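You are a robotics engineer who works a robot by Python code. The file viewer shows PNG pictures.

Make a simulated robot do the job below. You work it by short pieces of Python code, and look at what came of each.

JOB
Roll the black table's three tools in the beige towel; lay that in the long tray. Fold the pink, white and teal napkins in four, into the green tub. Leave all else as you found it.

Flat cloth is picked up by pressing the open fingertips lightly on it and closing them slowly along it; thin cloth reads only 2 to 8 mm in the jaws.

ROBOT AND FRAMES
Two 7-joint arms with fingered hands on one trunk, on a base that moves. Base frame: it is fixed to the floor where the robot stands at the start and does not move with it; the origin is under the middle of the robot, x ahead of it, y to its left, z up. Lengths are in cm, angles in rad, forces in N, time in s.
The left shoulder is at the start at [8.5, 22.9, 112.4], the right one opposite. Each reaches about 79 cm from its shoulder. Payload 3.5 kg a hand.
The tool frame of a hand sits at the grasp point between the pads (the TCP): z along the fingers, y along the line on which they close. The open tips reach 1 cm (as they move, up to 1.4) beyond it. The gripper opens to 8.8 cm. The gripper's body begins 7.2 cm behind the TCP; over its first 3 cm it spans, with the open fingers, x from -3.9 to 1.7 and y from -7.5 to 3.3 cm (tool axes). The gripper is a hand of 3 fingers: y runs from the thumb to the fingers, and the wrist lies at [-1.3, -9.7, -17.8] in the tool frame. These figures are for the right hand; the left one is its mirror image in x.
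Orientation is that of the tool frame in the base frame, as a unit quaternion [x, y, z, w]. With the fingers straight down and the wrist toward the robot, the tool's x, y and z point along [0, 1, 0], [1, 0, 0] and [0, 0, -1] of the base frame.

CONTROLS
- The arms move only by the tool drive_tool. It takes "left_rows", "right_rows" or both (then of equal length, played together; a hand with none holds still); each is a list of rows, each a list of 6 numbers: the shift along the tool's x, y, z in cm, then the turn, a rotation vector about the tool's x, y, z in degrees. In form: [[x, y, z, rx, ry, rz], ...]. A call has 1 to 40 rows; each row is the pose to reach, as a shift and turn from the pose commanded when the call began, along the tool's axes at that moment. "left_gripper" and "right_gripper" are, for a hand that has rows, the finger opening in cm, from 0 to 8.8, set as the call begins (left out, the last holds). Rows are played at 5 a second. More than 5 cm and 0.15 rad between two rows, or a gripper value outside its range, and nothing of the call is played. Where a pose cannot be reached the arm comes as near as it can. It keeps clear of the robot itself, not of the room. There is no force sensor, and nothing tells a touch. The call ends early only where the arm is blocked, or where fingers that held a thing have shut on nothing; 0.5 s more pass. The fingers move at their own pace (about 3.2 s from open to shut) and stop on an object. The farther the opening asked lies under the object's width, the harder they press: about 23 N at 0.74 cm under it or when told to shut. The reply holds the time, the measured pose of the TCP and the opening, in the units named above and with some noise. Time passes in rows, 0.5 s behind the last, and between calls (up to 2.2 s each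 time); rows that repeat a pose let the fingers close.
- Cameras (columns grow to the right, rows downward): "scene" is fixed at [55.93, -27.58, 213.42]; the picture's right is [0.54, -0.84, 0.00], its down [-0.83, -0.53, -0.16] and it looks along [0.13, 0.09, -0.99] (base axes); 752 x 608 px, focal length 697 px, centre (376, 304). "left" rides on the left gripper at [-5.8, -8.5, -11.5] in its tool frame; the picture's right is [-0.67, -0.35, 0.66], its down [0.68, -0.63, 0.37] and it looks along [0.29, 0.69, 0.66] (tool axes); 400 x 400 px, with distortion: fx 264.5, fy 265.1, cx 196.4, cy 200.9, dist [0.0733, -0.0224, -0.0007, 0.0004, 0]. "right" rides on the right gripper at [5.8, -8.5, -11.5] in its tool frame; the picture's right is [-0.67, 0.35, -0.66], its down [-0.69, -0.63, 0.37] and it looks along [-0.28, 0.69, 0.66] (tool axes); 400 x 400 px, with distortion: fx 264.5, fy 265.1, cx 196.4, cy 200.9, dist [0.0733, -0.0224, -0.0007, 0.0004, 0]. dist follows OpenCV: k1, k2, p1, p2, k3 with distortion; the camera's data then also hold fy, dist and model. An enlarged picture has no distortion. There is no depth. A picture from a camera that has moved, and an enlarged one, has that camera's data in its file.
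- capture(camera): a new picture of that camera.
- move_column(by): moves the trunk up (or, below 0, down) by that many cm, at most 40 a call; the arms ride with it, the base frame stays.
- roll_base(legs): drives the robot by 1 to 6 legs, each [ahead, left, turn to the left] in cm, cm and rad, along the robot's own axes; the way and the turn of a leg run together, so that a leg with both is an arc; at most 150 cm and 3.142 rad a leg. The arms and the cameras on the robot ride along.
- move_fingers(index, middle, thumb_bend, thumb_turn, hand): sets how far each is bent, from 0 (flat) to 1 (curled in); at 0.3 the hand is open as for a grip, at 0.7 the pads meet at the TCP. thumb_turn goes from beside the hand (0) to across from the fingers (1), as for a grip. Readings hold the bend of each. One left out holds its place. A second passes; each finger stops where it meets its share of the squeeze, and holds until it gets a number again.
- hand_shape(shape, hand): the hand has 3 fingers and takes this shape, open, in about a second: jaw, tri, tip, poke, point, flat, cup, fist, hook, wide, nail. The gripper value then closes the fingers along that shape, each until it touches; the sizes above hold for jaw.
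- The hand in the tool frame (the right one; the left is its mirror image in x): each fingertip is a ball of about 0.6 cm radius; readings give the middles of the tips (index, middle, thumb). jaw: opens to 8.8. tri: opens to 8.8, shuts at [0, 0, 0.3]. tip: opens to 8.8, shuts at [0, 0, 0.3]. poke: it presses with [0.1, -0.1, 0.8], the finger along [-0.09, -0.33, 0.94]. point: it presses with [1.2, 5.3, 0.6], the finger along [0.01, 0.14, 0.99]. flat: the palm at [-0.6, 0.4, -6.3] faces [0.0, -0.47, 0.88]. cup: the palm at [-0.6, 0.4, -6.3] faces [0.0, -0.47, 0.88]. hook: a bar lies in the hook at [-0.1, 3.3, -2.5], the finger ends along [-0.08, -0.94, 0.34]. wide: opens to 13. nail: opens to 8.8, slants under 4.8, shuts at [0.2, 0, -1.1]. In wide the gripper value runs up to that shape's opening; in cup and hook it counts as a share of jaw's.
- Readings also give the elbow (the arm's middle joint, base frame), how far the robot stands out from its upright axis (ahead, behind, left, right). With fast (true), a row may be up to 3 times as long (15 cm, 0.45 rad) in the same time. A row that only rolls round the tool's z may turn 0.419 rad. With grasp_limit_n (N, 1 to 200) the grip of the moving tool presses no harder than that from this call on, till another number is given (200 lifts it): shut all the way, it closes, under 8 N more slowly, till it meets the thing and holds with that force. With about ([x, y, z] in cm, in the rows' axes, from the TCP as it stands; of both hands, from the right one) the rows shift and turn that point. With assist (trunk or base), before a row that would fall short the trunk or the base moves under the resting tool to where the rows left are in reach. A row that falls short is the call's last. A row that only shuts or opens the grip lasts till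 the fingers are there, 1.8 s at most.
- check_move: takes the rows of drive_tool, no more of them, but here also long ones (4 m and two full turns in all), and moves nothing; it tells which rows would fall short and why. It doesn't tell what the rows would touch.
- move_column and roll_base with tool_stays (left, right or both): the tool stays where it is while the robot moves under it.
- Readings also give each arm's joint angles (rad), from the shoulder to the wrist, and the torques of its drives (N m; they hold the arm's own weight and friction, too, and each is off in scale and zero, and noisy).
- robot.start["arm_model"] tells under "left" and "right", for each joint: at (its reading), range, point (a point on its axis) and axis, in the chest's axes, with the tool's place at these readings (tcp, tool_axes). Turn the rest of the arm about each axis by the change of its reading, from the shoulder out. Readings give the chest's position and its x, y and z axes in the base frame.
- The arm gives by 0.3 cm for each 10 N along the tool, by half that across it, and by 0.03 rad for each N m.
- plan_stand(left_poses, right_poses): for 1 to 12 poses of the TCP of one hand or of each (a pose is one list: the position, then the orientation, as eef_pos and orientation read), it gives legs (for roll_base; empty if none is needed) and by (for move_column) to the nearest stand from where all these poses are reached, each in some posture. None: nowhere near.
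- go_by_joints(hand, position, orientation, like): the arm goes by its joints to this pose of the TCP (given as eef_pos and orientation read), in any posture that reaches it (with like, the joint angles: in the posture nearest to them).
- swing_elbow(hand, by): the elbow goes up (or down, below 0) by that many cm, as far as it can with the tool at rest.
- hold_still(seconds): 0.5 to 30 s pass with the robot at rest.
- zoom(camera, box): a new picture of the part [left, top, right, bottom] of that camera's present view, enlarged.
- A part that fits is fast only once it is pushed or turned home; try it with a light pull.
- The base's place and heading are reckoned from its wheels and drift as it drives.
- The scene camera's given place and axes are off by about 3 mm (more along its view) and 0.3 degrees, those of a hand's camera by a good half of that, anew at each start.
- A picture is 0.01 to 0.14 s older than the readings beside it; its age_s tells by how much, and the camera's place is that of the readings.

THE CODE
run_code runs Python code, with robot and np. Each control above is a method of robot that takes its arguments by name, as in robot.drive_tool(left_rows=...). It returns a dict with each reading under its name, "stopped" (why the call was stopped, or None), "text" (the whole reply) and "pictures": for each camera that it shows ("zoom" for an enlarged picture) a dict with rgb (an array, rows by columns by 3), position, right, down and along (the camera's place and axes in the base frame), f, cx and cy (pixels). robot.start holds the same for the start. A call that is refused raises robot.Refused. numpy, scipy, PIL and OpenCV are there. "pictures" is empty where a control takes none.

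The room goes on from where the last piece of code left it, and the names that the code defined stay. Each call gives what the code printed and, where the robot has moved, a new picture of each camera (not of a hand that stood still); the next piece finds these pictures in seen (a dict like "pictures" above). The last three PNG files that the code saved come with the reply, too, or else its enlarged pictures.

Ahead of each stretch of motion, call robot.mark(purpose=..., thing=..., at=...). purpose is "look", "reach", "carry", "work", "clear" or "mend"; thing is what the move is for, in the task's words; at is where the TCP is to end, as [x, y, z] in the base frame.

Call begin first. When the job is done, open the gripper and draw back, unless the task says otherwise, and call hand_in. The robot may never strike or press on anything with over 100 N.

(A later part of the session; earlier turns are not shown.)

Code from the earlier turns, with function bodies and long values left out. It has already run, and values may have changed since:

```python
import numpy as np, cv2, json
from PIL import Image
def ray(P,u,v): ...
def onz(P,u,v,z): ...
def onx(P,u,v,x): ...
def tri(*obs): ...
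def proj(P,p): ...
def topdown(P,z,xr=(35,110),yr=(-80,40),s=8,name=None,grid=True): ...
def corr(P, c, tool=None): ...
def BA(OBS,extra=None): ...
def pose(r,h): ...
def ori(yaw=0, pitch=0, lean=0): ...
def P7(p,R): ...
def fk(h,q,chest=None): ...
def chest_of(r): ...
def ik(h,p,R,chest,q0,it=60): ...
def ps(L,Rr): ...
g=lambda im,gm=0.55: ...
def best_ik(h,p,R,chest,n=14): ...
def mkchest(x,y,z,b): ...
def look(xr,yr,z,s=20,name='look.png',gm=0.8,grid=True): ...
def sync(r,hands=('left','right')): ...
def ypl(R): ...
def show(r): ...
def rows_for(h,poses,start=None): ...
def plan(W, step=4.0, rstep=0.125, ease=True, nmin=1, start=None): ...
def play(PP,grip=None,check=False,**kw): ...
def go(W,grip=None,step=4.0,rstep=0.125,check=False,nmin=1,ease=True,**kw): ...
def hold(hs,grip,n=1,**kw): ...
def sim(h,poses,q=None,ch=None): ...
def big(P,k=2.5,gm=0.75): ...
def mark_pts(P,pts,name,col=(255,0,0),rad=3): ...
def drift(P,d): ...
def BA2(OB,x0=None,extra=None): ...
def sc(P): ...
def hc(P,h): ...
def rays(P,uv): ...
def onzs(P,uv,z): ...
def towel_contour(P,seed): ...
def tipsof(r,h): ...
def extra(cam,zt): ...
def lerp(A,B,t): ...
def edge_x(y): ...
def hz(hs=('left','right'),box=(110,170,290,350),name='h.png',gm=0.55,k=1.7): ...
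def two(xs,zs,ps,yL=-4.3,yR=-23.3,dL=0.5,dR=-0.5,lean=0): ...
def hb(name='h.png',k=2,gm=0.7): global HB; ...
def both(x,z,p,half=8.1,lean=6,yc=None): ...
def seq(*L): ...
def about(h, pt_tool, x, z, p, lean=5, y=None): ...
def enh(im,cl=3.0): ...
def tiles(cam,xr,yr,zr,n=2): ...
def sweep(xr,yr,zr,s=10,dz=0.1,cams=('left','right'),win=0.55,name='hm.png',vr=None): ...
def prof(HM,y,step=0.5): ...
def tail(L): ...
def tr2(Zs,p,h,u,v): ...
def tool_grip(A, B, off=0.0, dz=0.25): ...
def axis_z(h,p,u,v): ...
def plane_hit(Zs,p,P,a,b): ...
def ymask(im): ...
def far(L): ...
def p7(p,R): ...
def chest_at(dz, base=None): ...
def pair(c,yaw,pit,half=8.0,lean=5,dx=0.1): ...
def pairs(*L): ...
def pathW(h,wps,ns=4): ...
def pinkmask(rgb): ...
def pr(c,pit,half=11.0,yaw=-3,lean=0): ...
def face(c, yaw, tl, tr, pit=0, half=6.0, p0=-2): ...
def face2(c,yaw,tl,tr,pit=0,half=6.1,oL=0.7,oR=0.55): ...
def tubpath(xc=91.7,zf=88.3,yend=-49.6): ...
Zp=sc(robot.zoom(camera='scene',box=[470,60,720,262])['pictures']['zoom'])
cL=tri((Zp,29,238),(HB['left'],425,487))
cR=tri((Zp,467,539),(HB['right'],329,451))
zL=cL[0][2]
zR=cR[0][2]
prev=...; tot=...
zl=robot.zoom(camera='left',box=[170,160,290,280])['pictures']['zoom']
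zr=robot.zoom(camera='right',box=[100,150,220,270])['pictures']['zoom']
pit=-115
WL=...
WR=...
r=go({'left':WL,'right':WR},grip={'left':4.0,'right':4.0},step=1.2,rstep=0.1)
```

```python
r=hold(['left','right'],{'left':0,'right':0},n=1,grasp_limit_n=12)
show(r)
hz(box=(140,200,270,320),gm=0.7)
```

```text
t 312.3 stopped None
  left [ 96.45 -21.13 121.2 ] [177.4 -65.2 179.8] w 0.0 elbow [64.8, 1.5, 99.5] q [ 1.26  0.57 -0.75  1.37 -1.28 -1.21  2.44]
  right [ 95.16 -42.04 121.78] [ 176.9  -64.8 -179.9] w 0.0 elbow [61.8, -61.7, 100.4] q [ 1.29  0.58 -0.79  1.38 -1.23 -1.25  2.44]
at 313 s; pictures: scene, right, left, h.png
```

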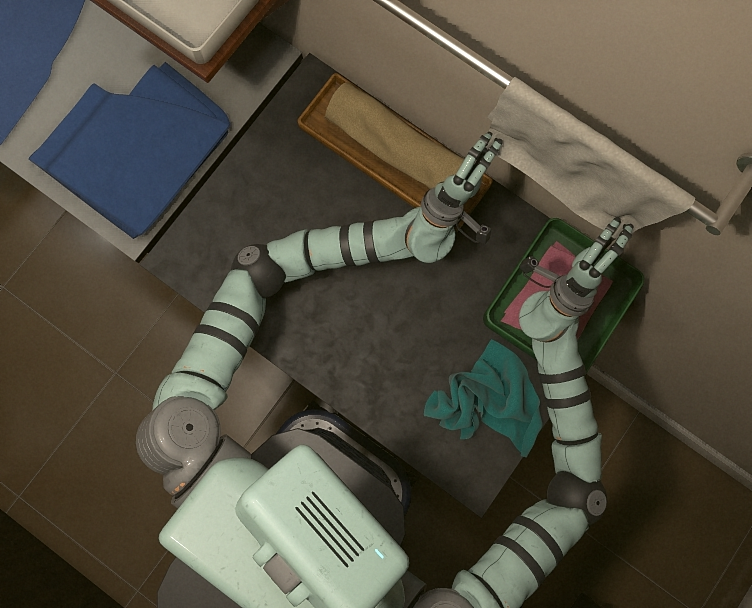

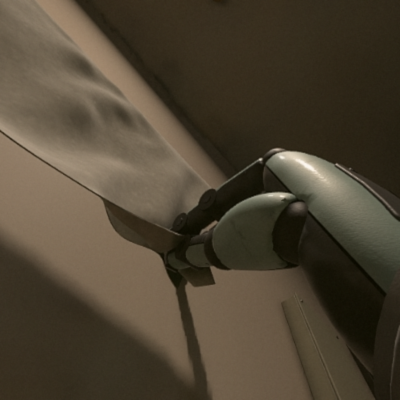

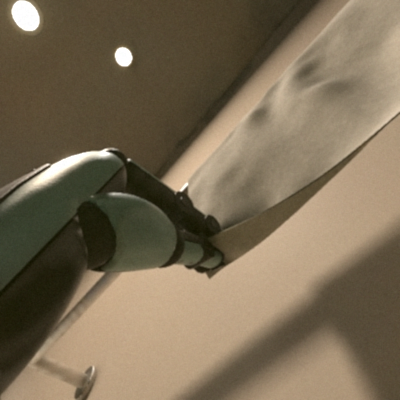

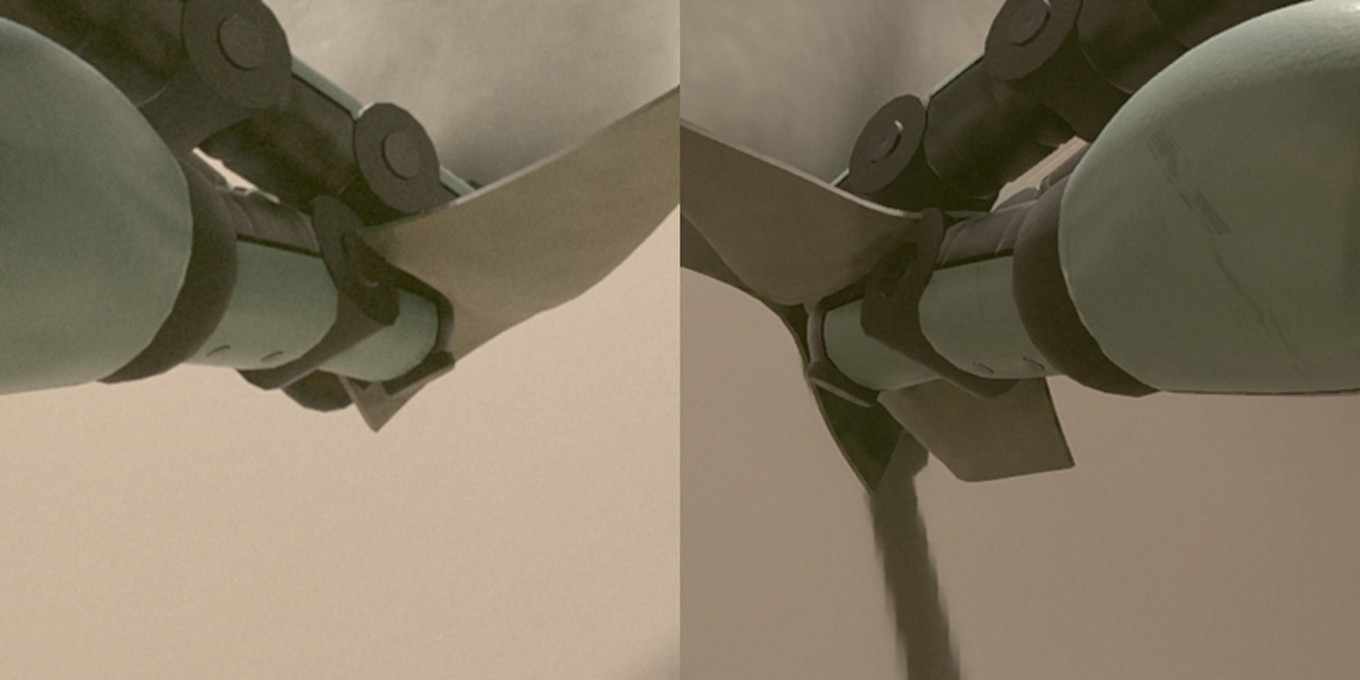

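```python
robot.mark(purpose='carry',thing='white napkin off the rail to the table',at=[67,-18,121])
WL=[((93.5,-21.1,122.3),ori(-3,-100,0)),((90.6,-20.8,124),ori(-3,-78,0))]
WR=[((92.3,-42.3,122.6),ori(-3,-100,0)),((89.5,-42.4,124),ori(-3,-78,0))]
r=go({'left':WL,'right':WR},step=1.5)
show(r)
r=robot.roll_base(legs=[[-15,6,0]])
sync(r); show(r); print(r['robot x, y, heading'])
hb()
```

```text
t 314.5 stopped None
  left [ 90.59 -20.71 124.02] [ -3.3 -77.9   0. ] w 0.0 elbow [64.8, 3.6, 101.0] q [ 1.26  0.64 -0.49  1.98  0.   -1.36  1.38]
  right [ 89.57 -42.16 124.02] [ -3.4 -77.8   0.4] w 0.0 elbow [61.3, -64.3, 102.0] q [ 1.29  0.67 -0.54  1.97  0.02 -1.39  1.43]
t 316.5 stopped None
  left [ 76.8  -14.2  123.99] [ -3.5 -77.9   0.3] w 0.0 elbow [51.0, 10.2, 101.0] q [ 1.26  0.64 -0.49  1.98 -0.   -1.36  1.38]
  right [ 75.67 -35.68 123.94] [ -3.8 -77.8   0.5] w 0.0 elbow [47.3, -57.8, 102.0] q [ 1.29  0.67 -0.54  1.97  0.01 -1.39  1.44]
[13.43, -21.57, -0.053]
at 317 s; pictures: scene, right, left, h.png
```

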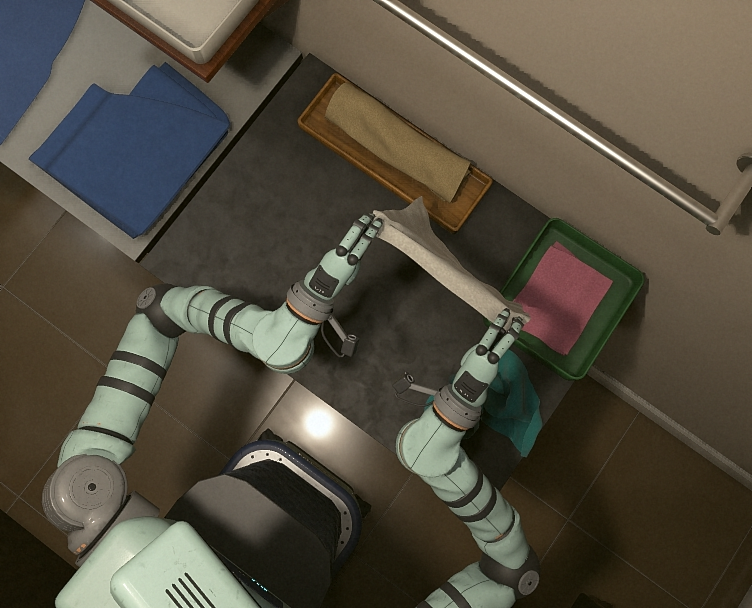

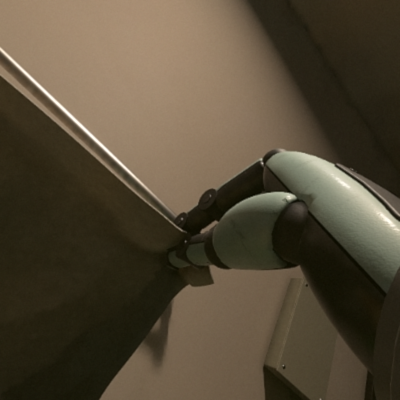

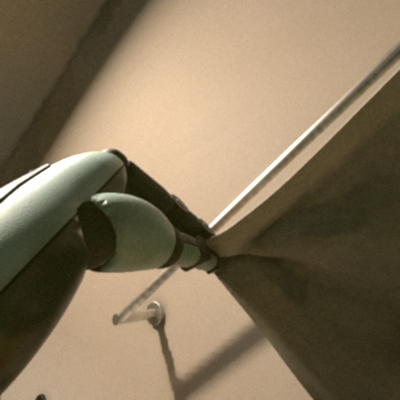

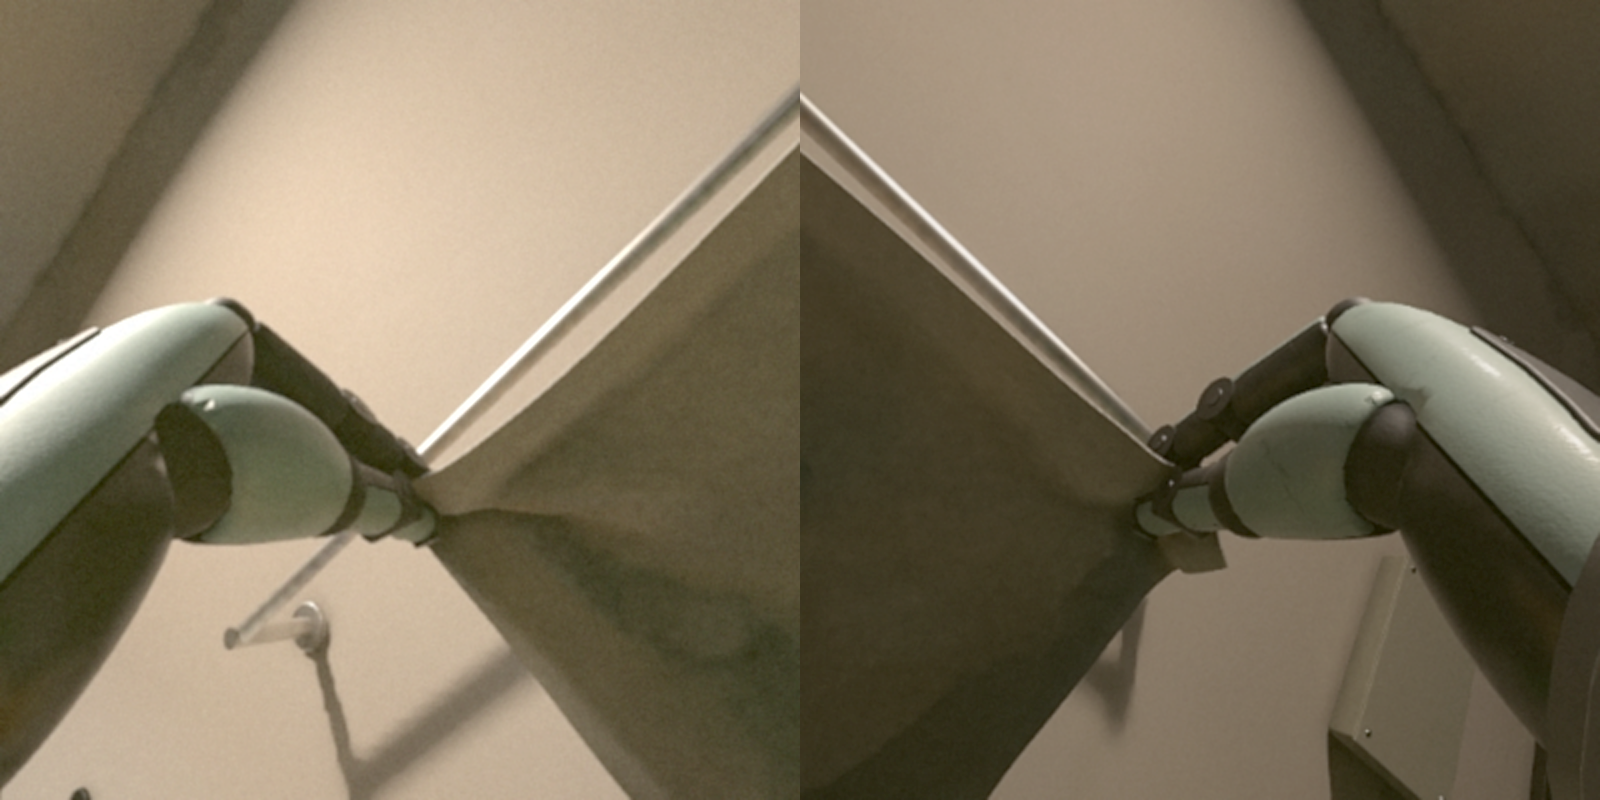

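```python
W1=pairs(pr((71.5,-20.5,123.3),-62,10.9),pr((67.3,-17.7,121.5),-48,11.0))
r=go(W1,step=1.4)
show(r)
W2=pairs(pr((70.8,-17.9,118.3),-44),pr((77,-18.2,113),-37),pr((84,-18.5,107.5),-30),pr((88,-18.7,103),-27))
W3=pairs(pr((86.5,-18.6,101),-25),pr((81,-18.3,99),-26),pr((75.5,-18,95),-28),pr((72.7,-17.9,91.2),-30),pr((71,-17.8,87.8),-35))
for h in W2: sim(h,pathW(h,W2[h])); sim(h,pathW(h,W2[h]+W3[h]))
```

```text
t 321.8 stopped None
  left [ 67.89  -6.69 121.48] [ -3.1 -48.1  -0. ] w 0.0 elbow [51.5, 8.2, 100.89] q [ 1.28  0.53 -0.06  2.28  1.03 -2.35  1.36]
  right [ 66.65 -28.49 121.5 ] [ -2.5 -48.1  -0.1] w 0.0 elbow [49.8, -42.9, 101.5] q [ 1.43  0.17 -0.3   2.09  0.67 -2.4   1.4 ]
left q [ 1.26  0.54 -0.33  1.37  0.7  -1.43  0.95] margin 0.27 err 0.00 elbow [ 51.   8. 100.] wrist [ 72.  -6. 114.] reach 49.2
left q [ 0.55  0.6  -0.44  2.11  0.22 -1.37  1.25] margin 0.27 err 0.03 elbow [36. 16. 86.] wrist [54. -5. 97.] reach 34.1
right q [ 1.44  0.33 -0.53  1.17  0.57 -1.45  1.19] margin 0.45 err 0.00 elbow [ 50. -47. 103.] wrist [ 71. -30. 114.] reach 52.1
right q [ 0.83  0.4  -0.78  1.93  0.15 -1.66  1.57] margin 0.45 err 0.01 elbow [ 40. -53.  87.] wrist [ 52. -29.  97.] reach 38.1
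at 322 s; pictures: scene, right, left
```

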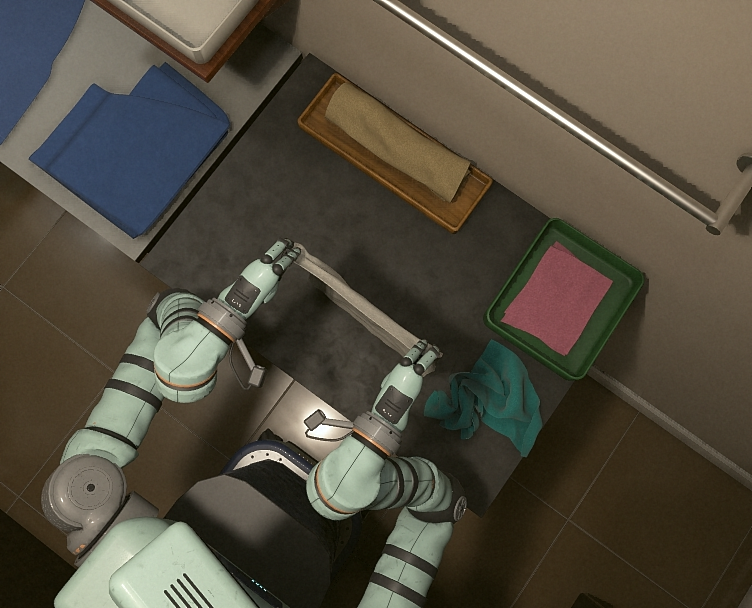

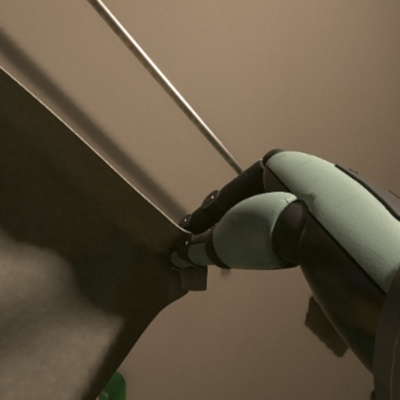

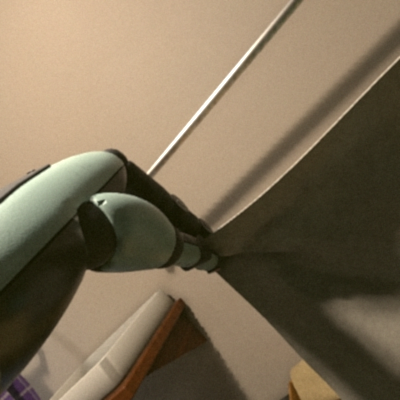

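```python
robot.mark(purpose='work',thing='white napkin: lay half of it flat for the first fold',at=[88,-18.7,103])
r=robot.swing_elbow(hand='left',by=11); r=robot.swing_elbow(hand='right',by=14)
show(r)
for h in W2: sim(h,pathW(h,W2[h]+W3[h]))
r=go(W2,step=1.5)
show(r)
Zs,im=look((60,95),(-38,2),86,22,'a.png',gm=0.9)
```

```text
t 324.6 stopped None
  left [ 67.84  -6.66 121.46] [ -3.2 -48.1   0.2] w 0.0 elbow [47.4, 20.3, 111.7] q [ 1.44  1.11 -0.46  2.29  1.19 -2.01  1.75]
  right [ 66.71 -28.51 121.53] [ -2.7 -48.2  -0.5] w 0.0 elbow [49.1, -55.4, 116.0] q [ 1.78  0.76 -0.83  2.11  1.22 -2.32  2.1 ]
left q [ 0.55  0.6  -0.44  2.11  0.22 -1.37  1.25] margin 0.27 err 0.03 elbow [36. 16. 86.] wrist [54. -5. 97.] reach 34.1
right q [ 0.83  0.4  -0.78  1.93  0.15 -1.66  1.57] margin 0.45 err 0.01 elbow [ 40. -53.  87.] wrist [ 52. -29.  97.] reach 38.1
t 329.5 stopped None
  left [ 88.54  -7.77 103.12] [ -3.2 -26.7  -0.1] w 0.0 elbow [51.4, 12.7, 105.7] q [ 1.39  0.79 -0.71  1.4   0.88 -1.31  1.2 ]
  right [ 87.3  -29.42 103.06] [ -3.  -27.    0.1] w 0.0 elbow [50.9, -50.6, 109.7] q [ 1.65  0.55 -1.02  1.22  0.86 -1.36  1.49]
at 330 s; pictures: scene, right, left, a.png
```

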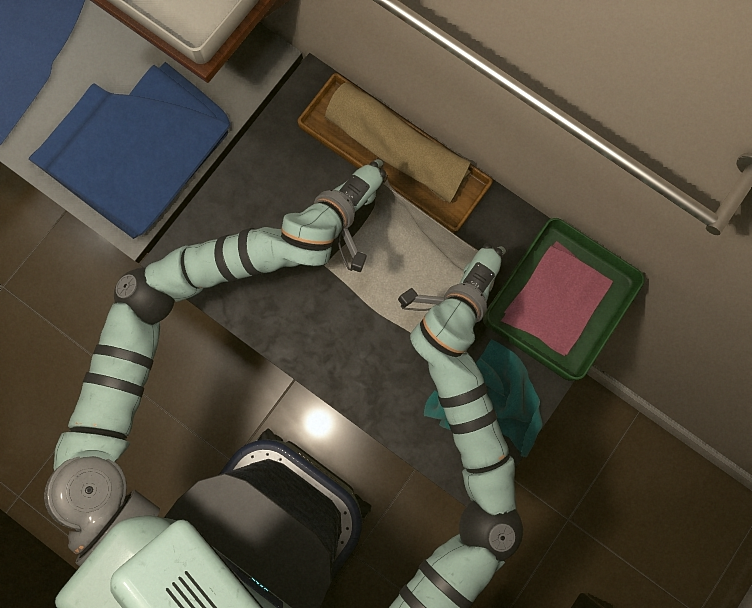

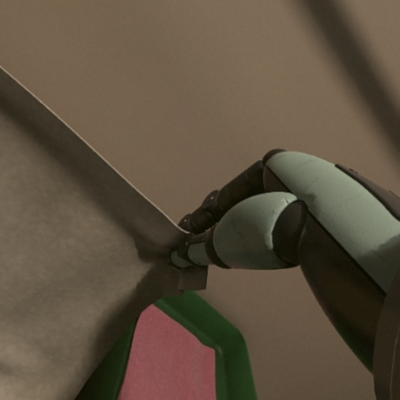

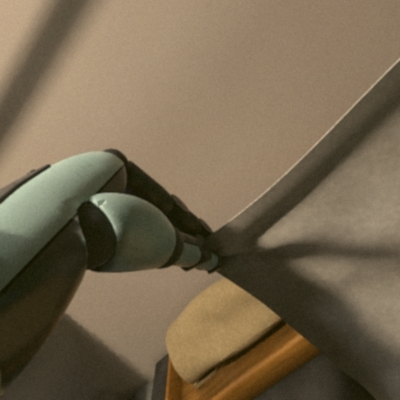

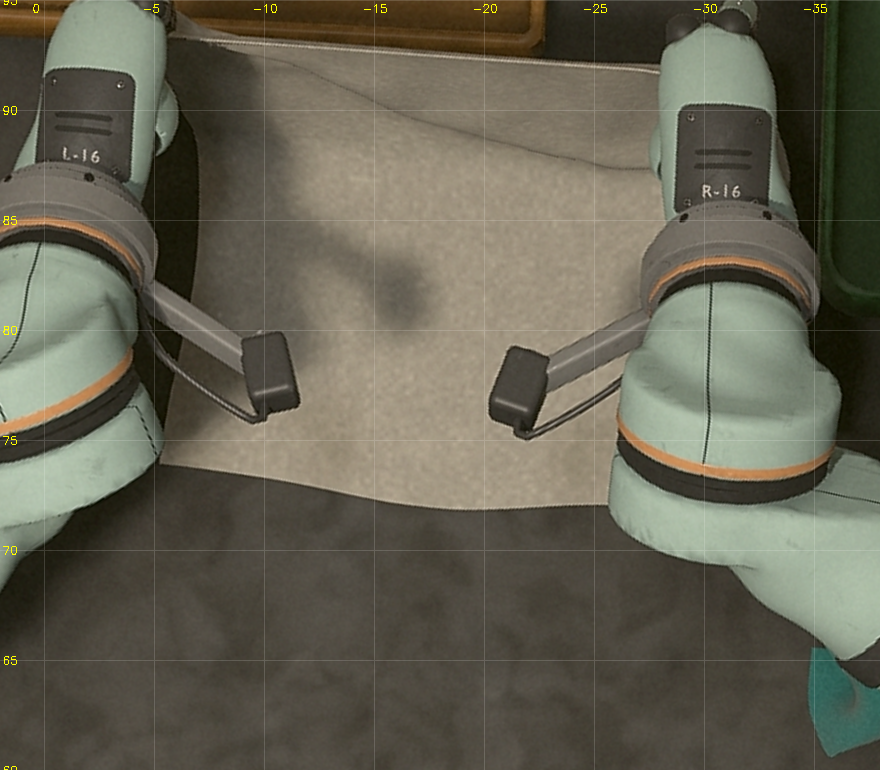

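```python
robot.mark(purpose='work',thing='white napkin: first fold',at=[75,-18.3,87.8])
W3=pairs(pr((87.8,-18.7,99.7),-25,10.8),pr((83,-18.5,97.4),-26,10.8),pr((78.6,-18.4,93.8),-28,10.8,yaw=-3.5),pr((76.6,-18.3,91.2),-30,10.8,yaw=-3.5))
for h in W3: sim(h,pathW(h,W3[h]))
r=go(W3,step=1.6)
show(r)
Zs,im=look((62,95),(-38,2),86,22,'a.png',gm=0.9)
hb()
```

```text
left q [ 0.97  0.88 -0.74  1.93  0.55 -1.41  1.55] margin 0.58 err 0.03 elbow [45. 19. 97.] wrist [ 60.  -5. 102.] reach 38.2
right q [ 1.31  0.64 -1.11  1.77  0.61 -1.66  1.92] margin 0.75 err 0.02 elbow [ 48. -56. 101.] wrist [ 59. -29. 102.] reach 41.7
t 332.9 stopped None
  left [77.26 -7.55 91.21] [ -3.6 -30.1   0.1] w 0.0 elbow [44.8, 18.8, 96.8] q [ 0.96  0.88 -0.73  1.94  0.55 -1.42  1.54]
  right [ 75.9  -29.05  91.21] [ -3.5 -29.8   0. ] w 0.0 elbow [47.7, -56.0, 100.7] q [ 1.32  0.64 -1.1   1.78  0.63 -1.68  1.92]
at 333 s; pictures: scene, right, left, a.png, h.png
```

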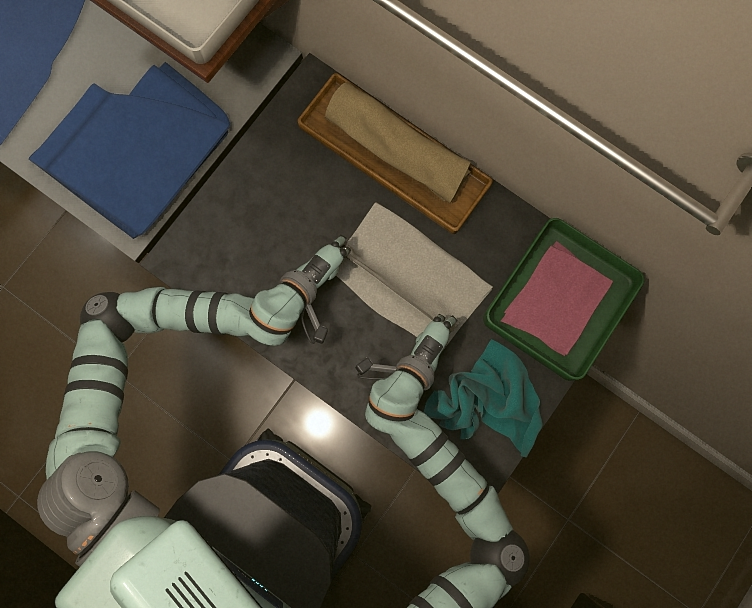

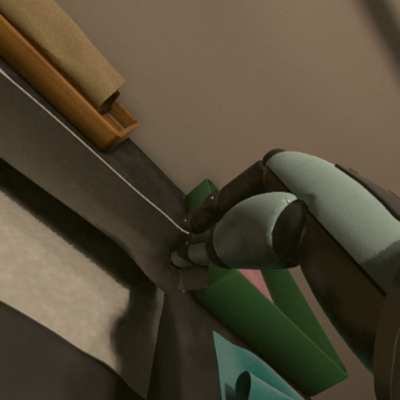

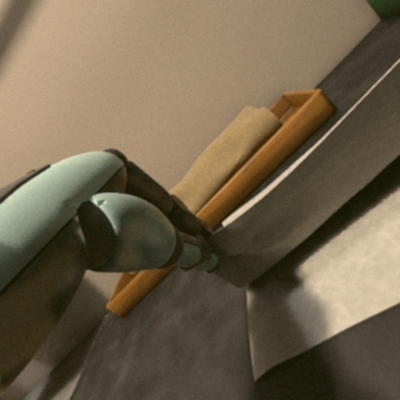

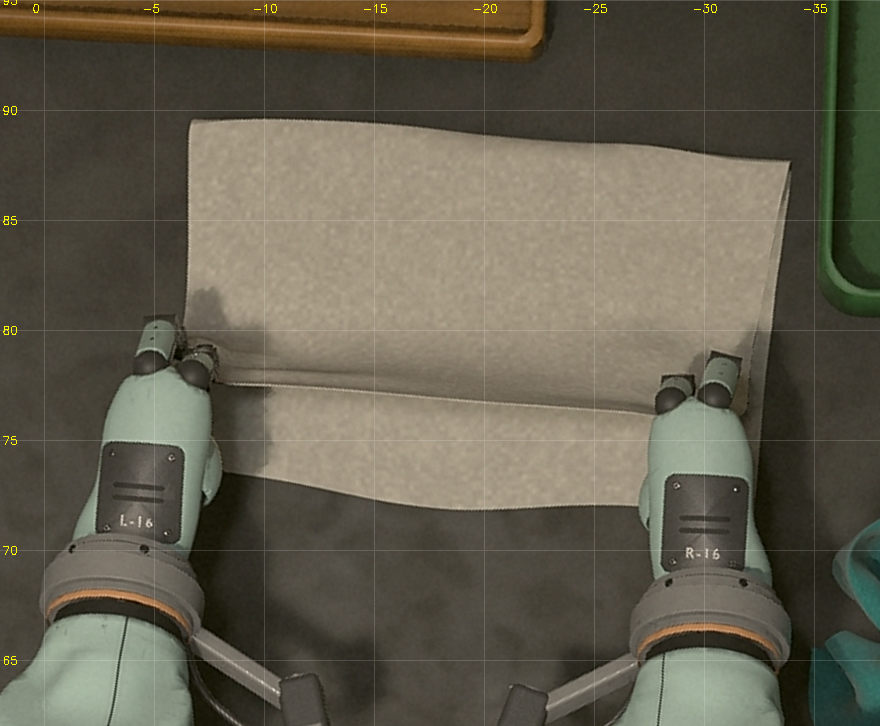

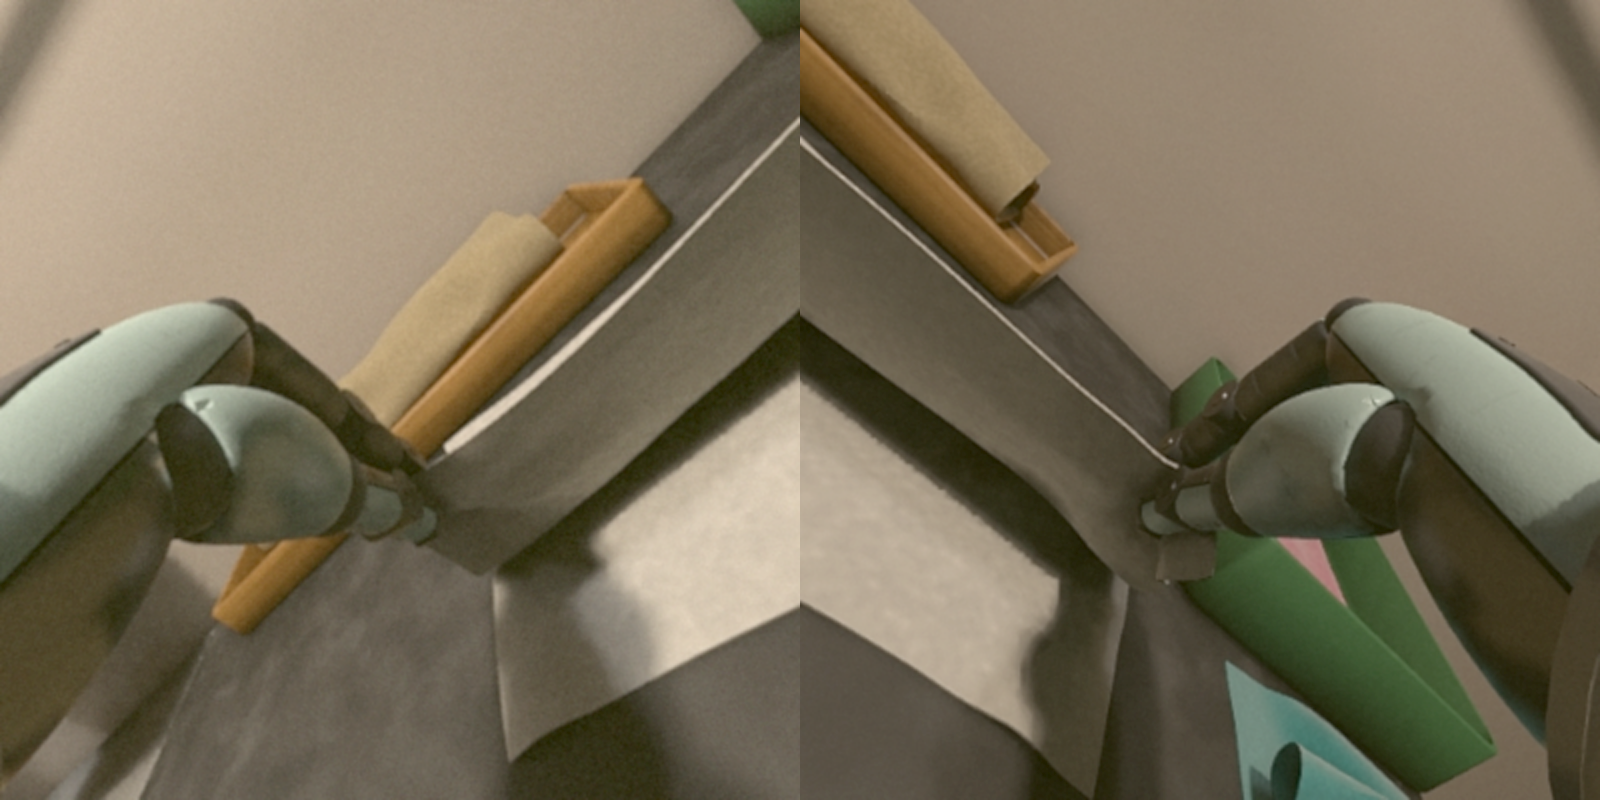

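```python
bl=onz(HB['left'],509,764,85.95); br=onz(HB['right'],292,800,85.95); print(bl,br)
print(r['left_fingertips'],r['right_fingertips'])
print(tipsof(r,'left'),tipsof(r,'right'))
print(onz(HB['left'],495,600,85.95),onz(HB['right'],327,600,85.95))
hz(box=(140,200,270,320),gm=0.6)
```

```text
[74.295 -4.85  85.95 ] [ 71.651 -32.081  85.95 ]
[[-0.18, 0.58, 0.39], [1.06, 0.5, 0.4], [0.4, -0.03, 0.28]] [[0.45, 0.49, 0.43], [-1.1, 0.29, 0.48], [-0.27, -0.09, 0.25]]
[[77.945 -7.773 91.163]
 [77.958 -6.532 91.115]
 [77.399 -7.158 90.953]] [[ 76.565 -28.64   91.08 ]
 [ 76.322 -30.178  90.937]
 [ 75.929 -29.322  90.948]]
[79.357 -5.833 85.95 ] [ 78.578 -32.723  85.95 ]
at 333 s; pictures: h.png
```

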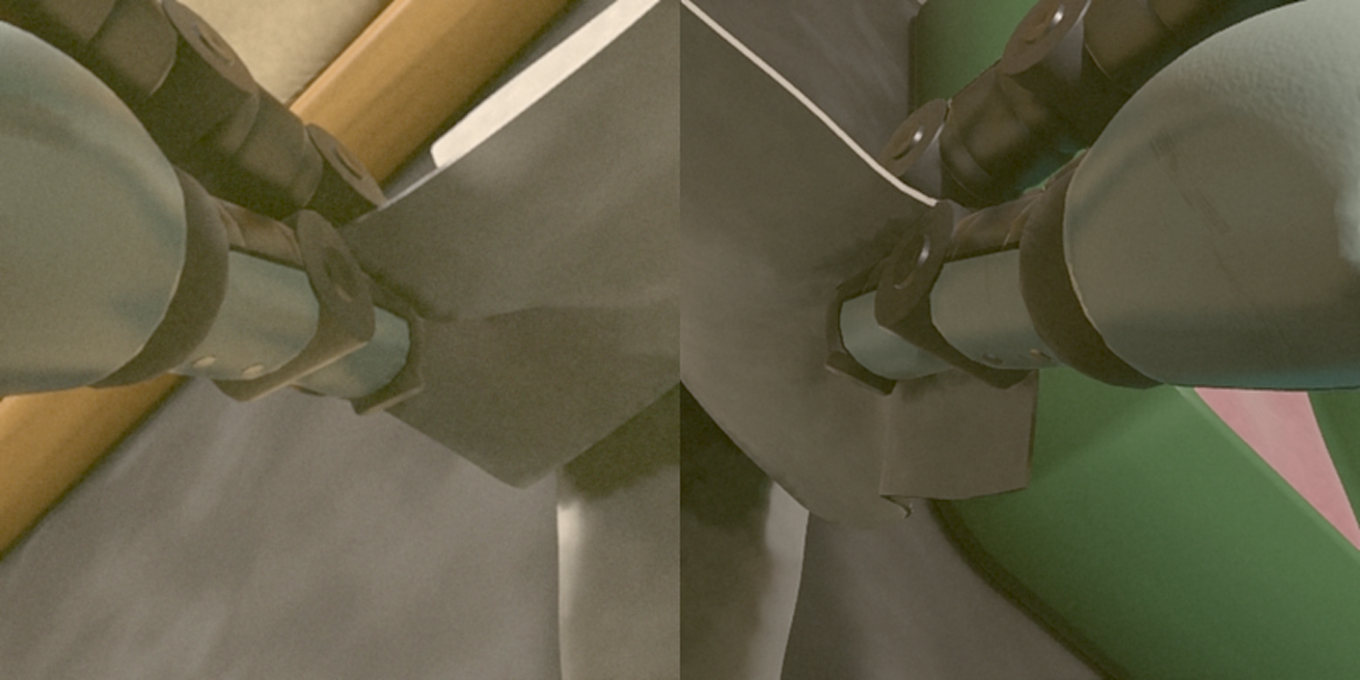

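```python
def finish_fold(L,R_,yaw):
    L=np.array(L,float); R_=np.array(R_,float); u=np.array([np.cos(np.radians(yaw)),np.sin(np.radians(yaw)),0]); v=np.array([-u[1],u[0],0]); zz=np.array([0,0,1.0])
    def two(a,dz,p,out=0,ty=0): return {'left':(L+a*u+dz*zz+out*v,ori(yaw-ty,p,0)),'right':(R_+a*u+dz*zz-out*v,ori(yaw+ty,p,0))}
    r=go(pairs(two(0.45,1.5,-33),two(0,0,-35)),step=1.0)
    return two
two=finish_fold((76.4,-7.5,87.8),(74.1,-29.0,87.8),-5)
robot.mark(purpose='clear',thing='white napkin',at=[71,-18,93])
r=go(pairs(two(-0.1,0.2,-35),two(-0.4,0.5,-35)),grip={'left':2.2,'right':2.2},step=0.12)
r=go(pairs(two(-2.8,1.0,-33,0.2),two(-4.3,5.3,-25,0.7,8)),grip={'left':4,'right':4},step=1.3)
show(r)
Zs,im=look((62,95),(-38,2),86,22,'a.png',gm=0.9)
hb()
```

```text
t 338.3 stopped None
  left [72.22 -6.37 93.13] [-13.1 -25.2   0. ] w 3.82 elbow [42.5, 23.4, 100.8] q [ 0.94  1.09 -0.7   2.13  0.79 -1.33  1.44]
  right [ 69.79 -29.31  93.13] [  3.  -25.1  -0.3] w 3.98 elbow [46.4, -59.0, 101.2] q [ 1.28  0.74 -1.03  2.04  0.82 -1.79  1.88]
at 338 s; pictures: scene, right, left, a.png, h.png
```

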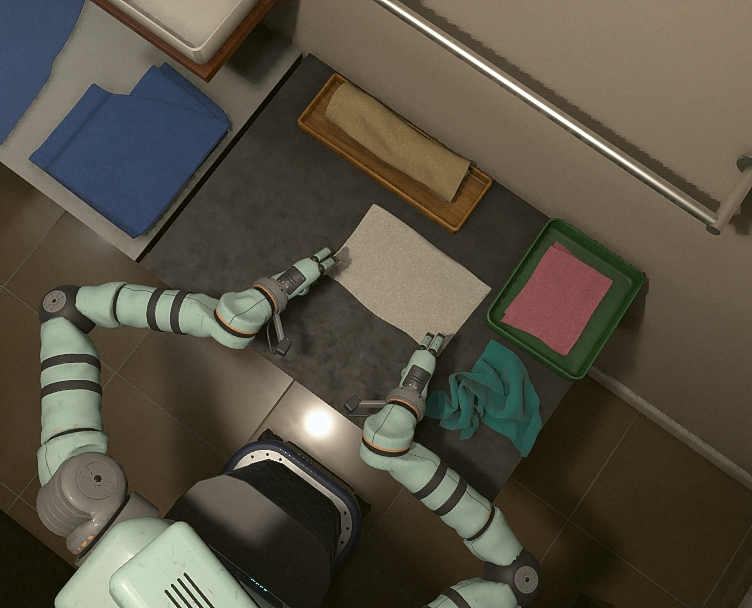

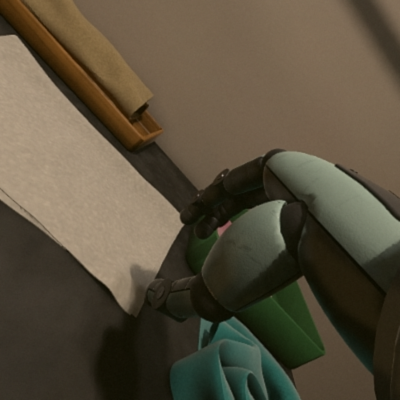

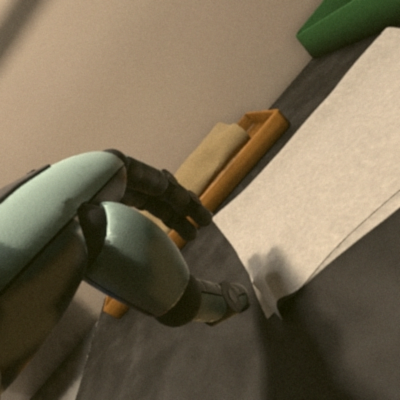

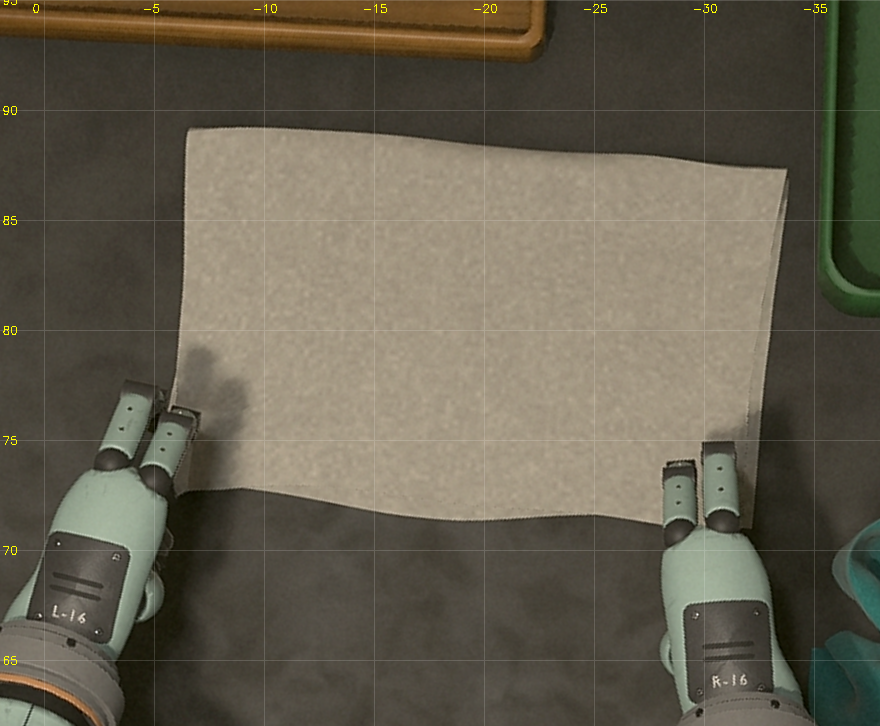

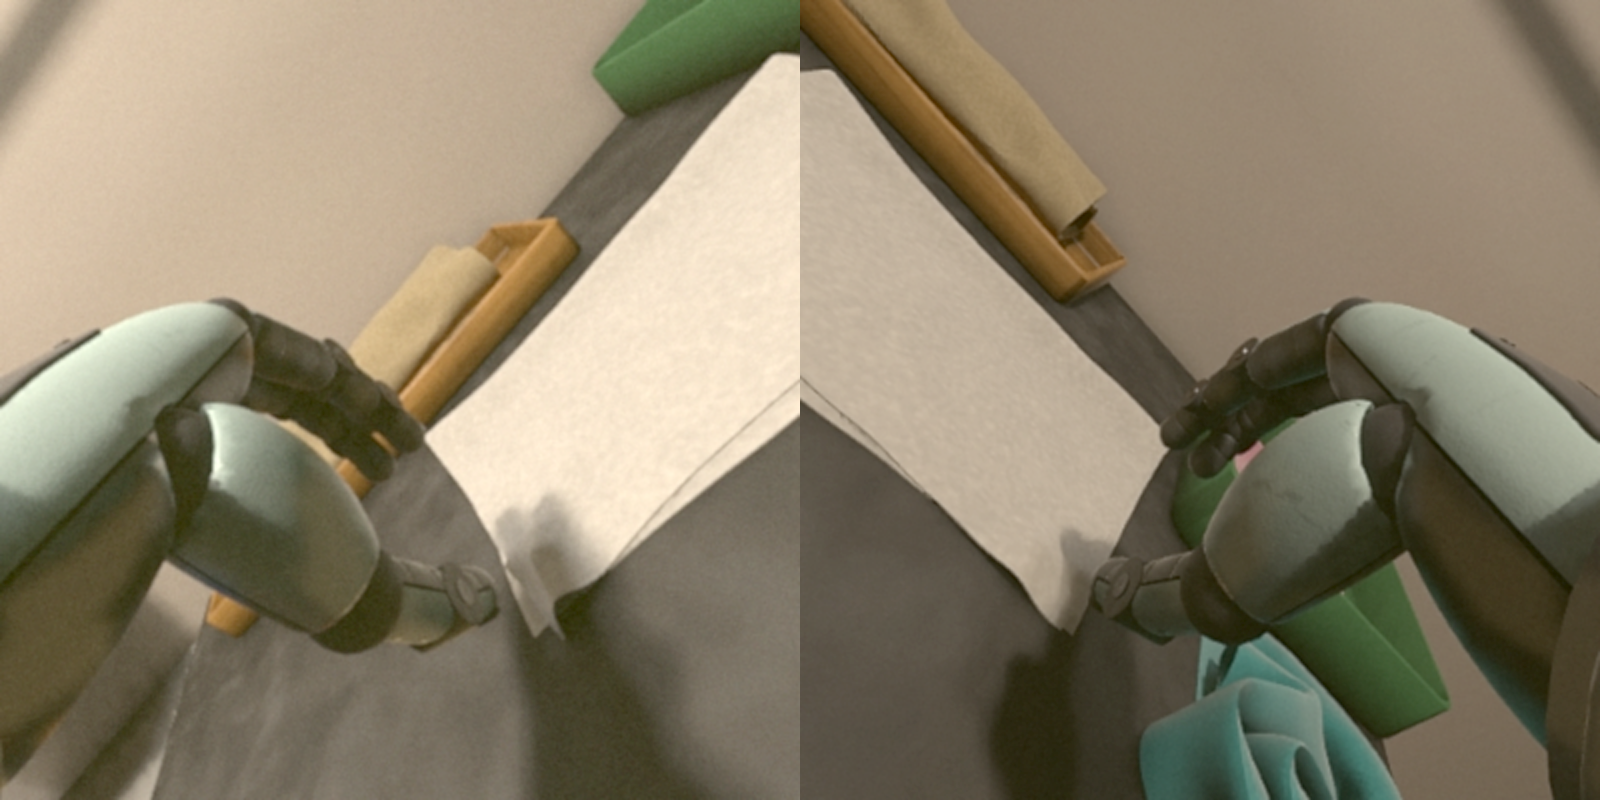

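```python
robot.mark(purpose='reach',thing='white napkin, middle line for the second fold',at=[80.2,-19.4,87])
T=face((66,-13.2,95),-4.7,3,5,half=5.95)
W={'left':[((66,-8.5,95.5),ori(-52,-13,1)),T['left']],'right':[((70.5,-21.5,95.5),ori(45,-13,-3)),T['right']]}
for h in W: sim(h,pathW(h,W[h]))
r=go(W)
r=robot.roll_base(legs=[[14.2,-5.6,0]])
sync(r); show(r); print(r['robot x, y, heading'])
Zs,im=look((62,95),(-38,2),86,22,'a.png',gm=0.9)
hb()
```

```text
left q [ 1.31  1.14 -0.89  1.94  2.24 -1.32 -0.23] margin 0.38 err 0.03 elbow [ 46.  22. 108.] wrist [ 61.  -2. 112.] reach 38.0
right q [ 1.69  0.36 -1.07  1.02  2.08 -1.29 -0.29] margin 0.52 err 0.03 elbow [ 51. -45. 109.] wrist [ 71. -24. 112.] reach 54.0
t 343.7 stopped None
  left [ 73.81 -18.82  95.03] [-94.8  -2.1   2.8] w 3.82 elbow [59.7, 15.4, 107.6] q [ 1.27  1.14 -0.83  1.96  2.24 -1.35 -0.21]
  right [ 85.65 -19.78  95.03] [85.5 -1.9 -5. ] w 3.98 elbow [65.1, -51.2, 108.4] q [ 1.66  0.35 -1.    1.05  2.02 -1.34 -0.25]
[27.03, -28.03, -0.048]
at 344 s; pictures: scene, right, left, a.png, h.png
```

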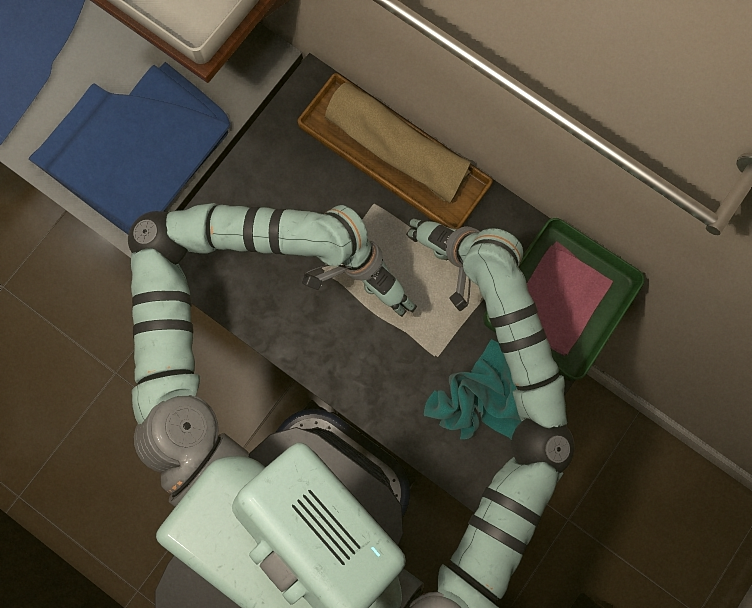

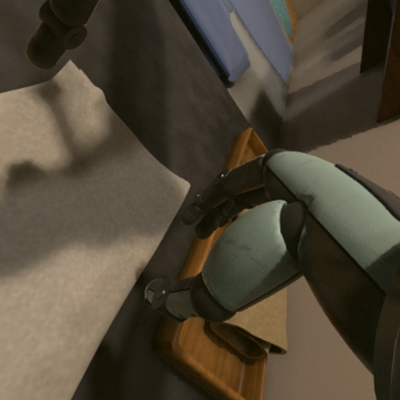

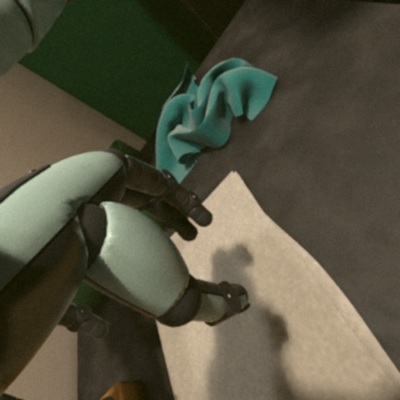

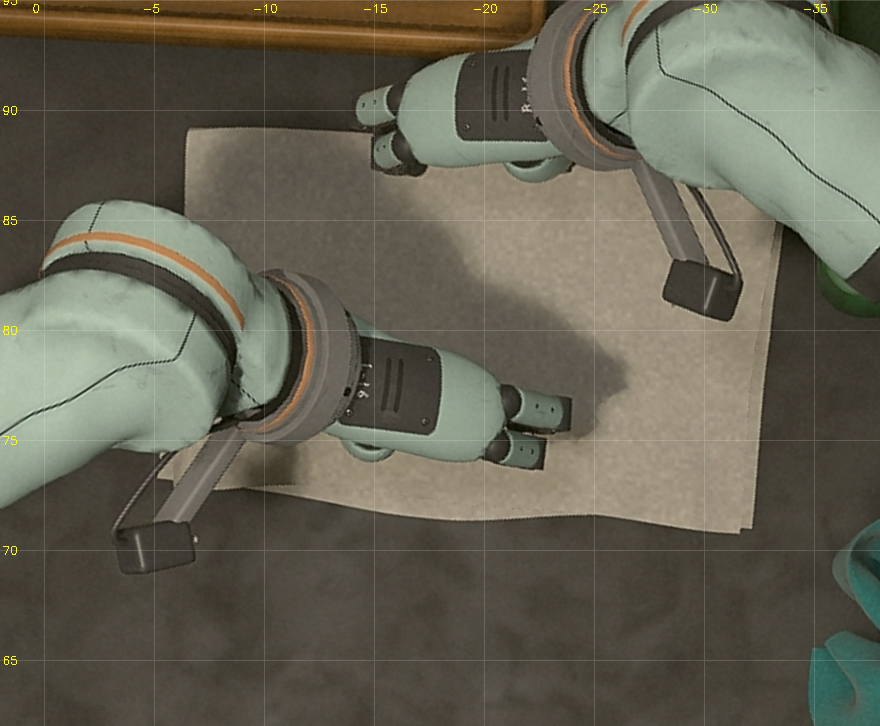

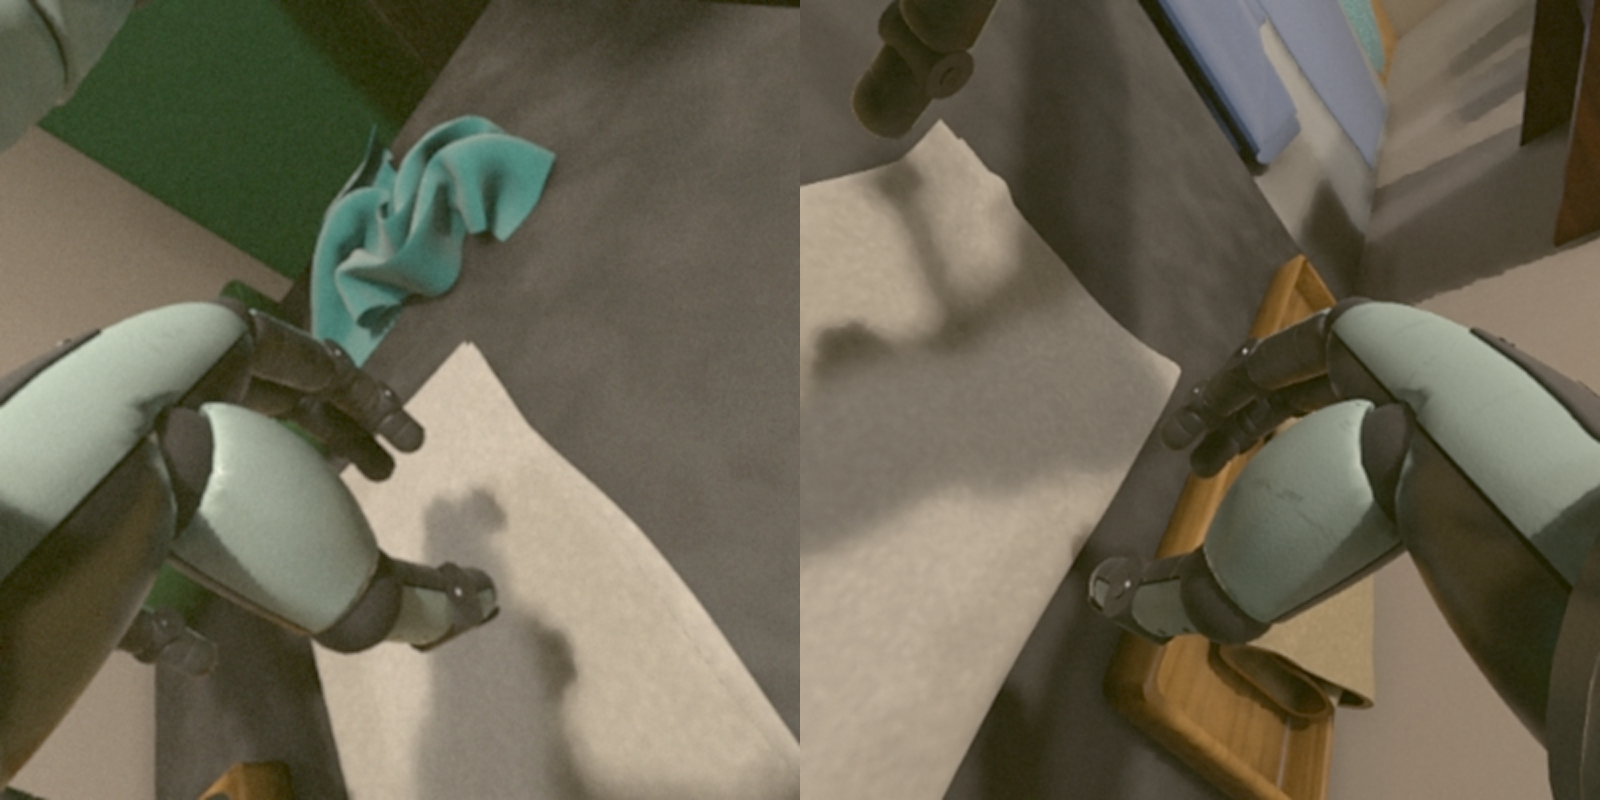

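```python
a=onz(HB['left'],472,342,86.1); b=onz(HB['right'],161,138,85.95); print(a,b)
d=(a[:2]-np.array([70.8,-31.6])); print(d)
GL=((74.3+d[0],-18.9+d[1]),ori(-94.7,-3.6,1)); GR=((85.9+d[0],-19.9+d[1]),ori(85.3,-0.8,-4))
W={'left':[((*GL[0],90),GL[1]),((*GL[0],88.0),GL[1]),((*GL[0],86.75),GL[1])],'right':[((*GR[0],90),GR[1]),((*GR[0],88.0),GR[1]),((*GR[0],86.75),GR[1])]}
for h in W: sim(h,pathW(h,W[h]))
r=go(W,step=1.1)
show(r); print(tipsof(r,'left'),tipsof(r,'right'))
```

```text
[ 70.658 -31.2    86.1  ] [73.125 -5.011 85.95 ]
[-0.142  0.4  ]
left q [ 1.1   1.05 -0.86  1.88  2.12 -1.27 -0.37] margin 0.58 err 0.03 elbow [ 59.  15. 102.] wrist [ 76.  -8. 104.] reach 39.4
right q [ 1.54  0.27 -1.03  0.94  1.94 -1.24 -0.38] margin 0.67 err 0.03 elbow [ 65. -50. 104.] wrist [ 85. -29. 104.] reach 54.9
t 346.0 stopped None
  left [ 74.1  -18.44  87.22] [-94.6  -3.    1.3] w 4.0 elbow [58.8, 15.3, 102.9] q [ 1.11  1.06 -0.86  1.89  2.12 -1.27 -0.35]
  right [ 85.65 -19.46  87.  ] [85.6 -0.7 -4.4] w 4.0 elbow [64.4, -49.8, 104.1] q [ 1.54  0.27 -1.02  0.96  1.92 -1.25 -0.37]
[[ 73.344 -20.931  87.023]
 [ 74.884 -21.113  87.08 ]
 [ 74.436 -15.833  86.873]] [[ 85.407 -16.758  86.659]
 [ 86.782 -16.907  86.806]
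 [ 85.552 -22.026  86.694]]
at 346 s; pictures: scene, right, left
```

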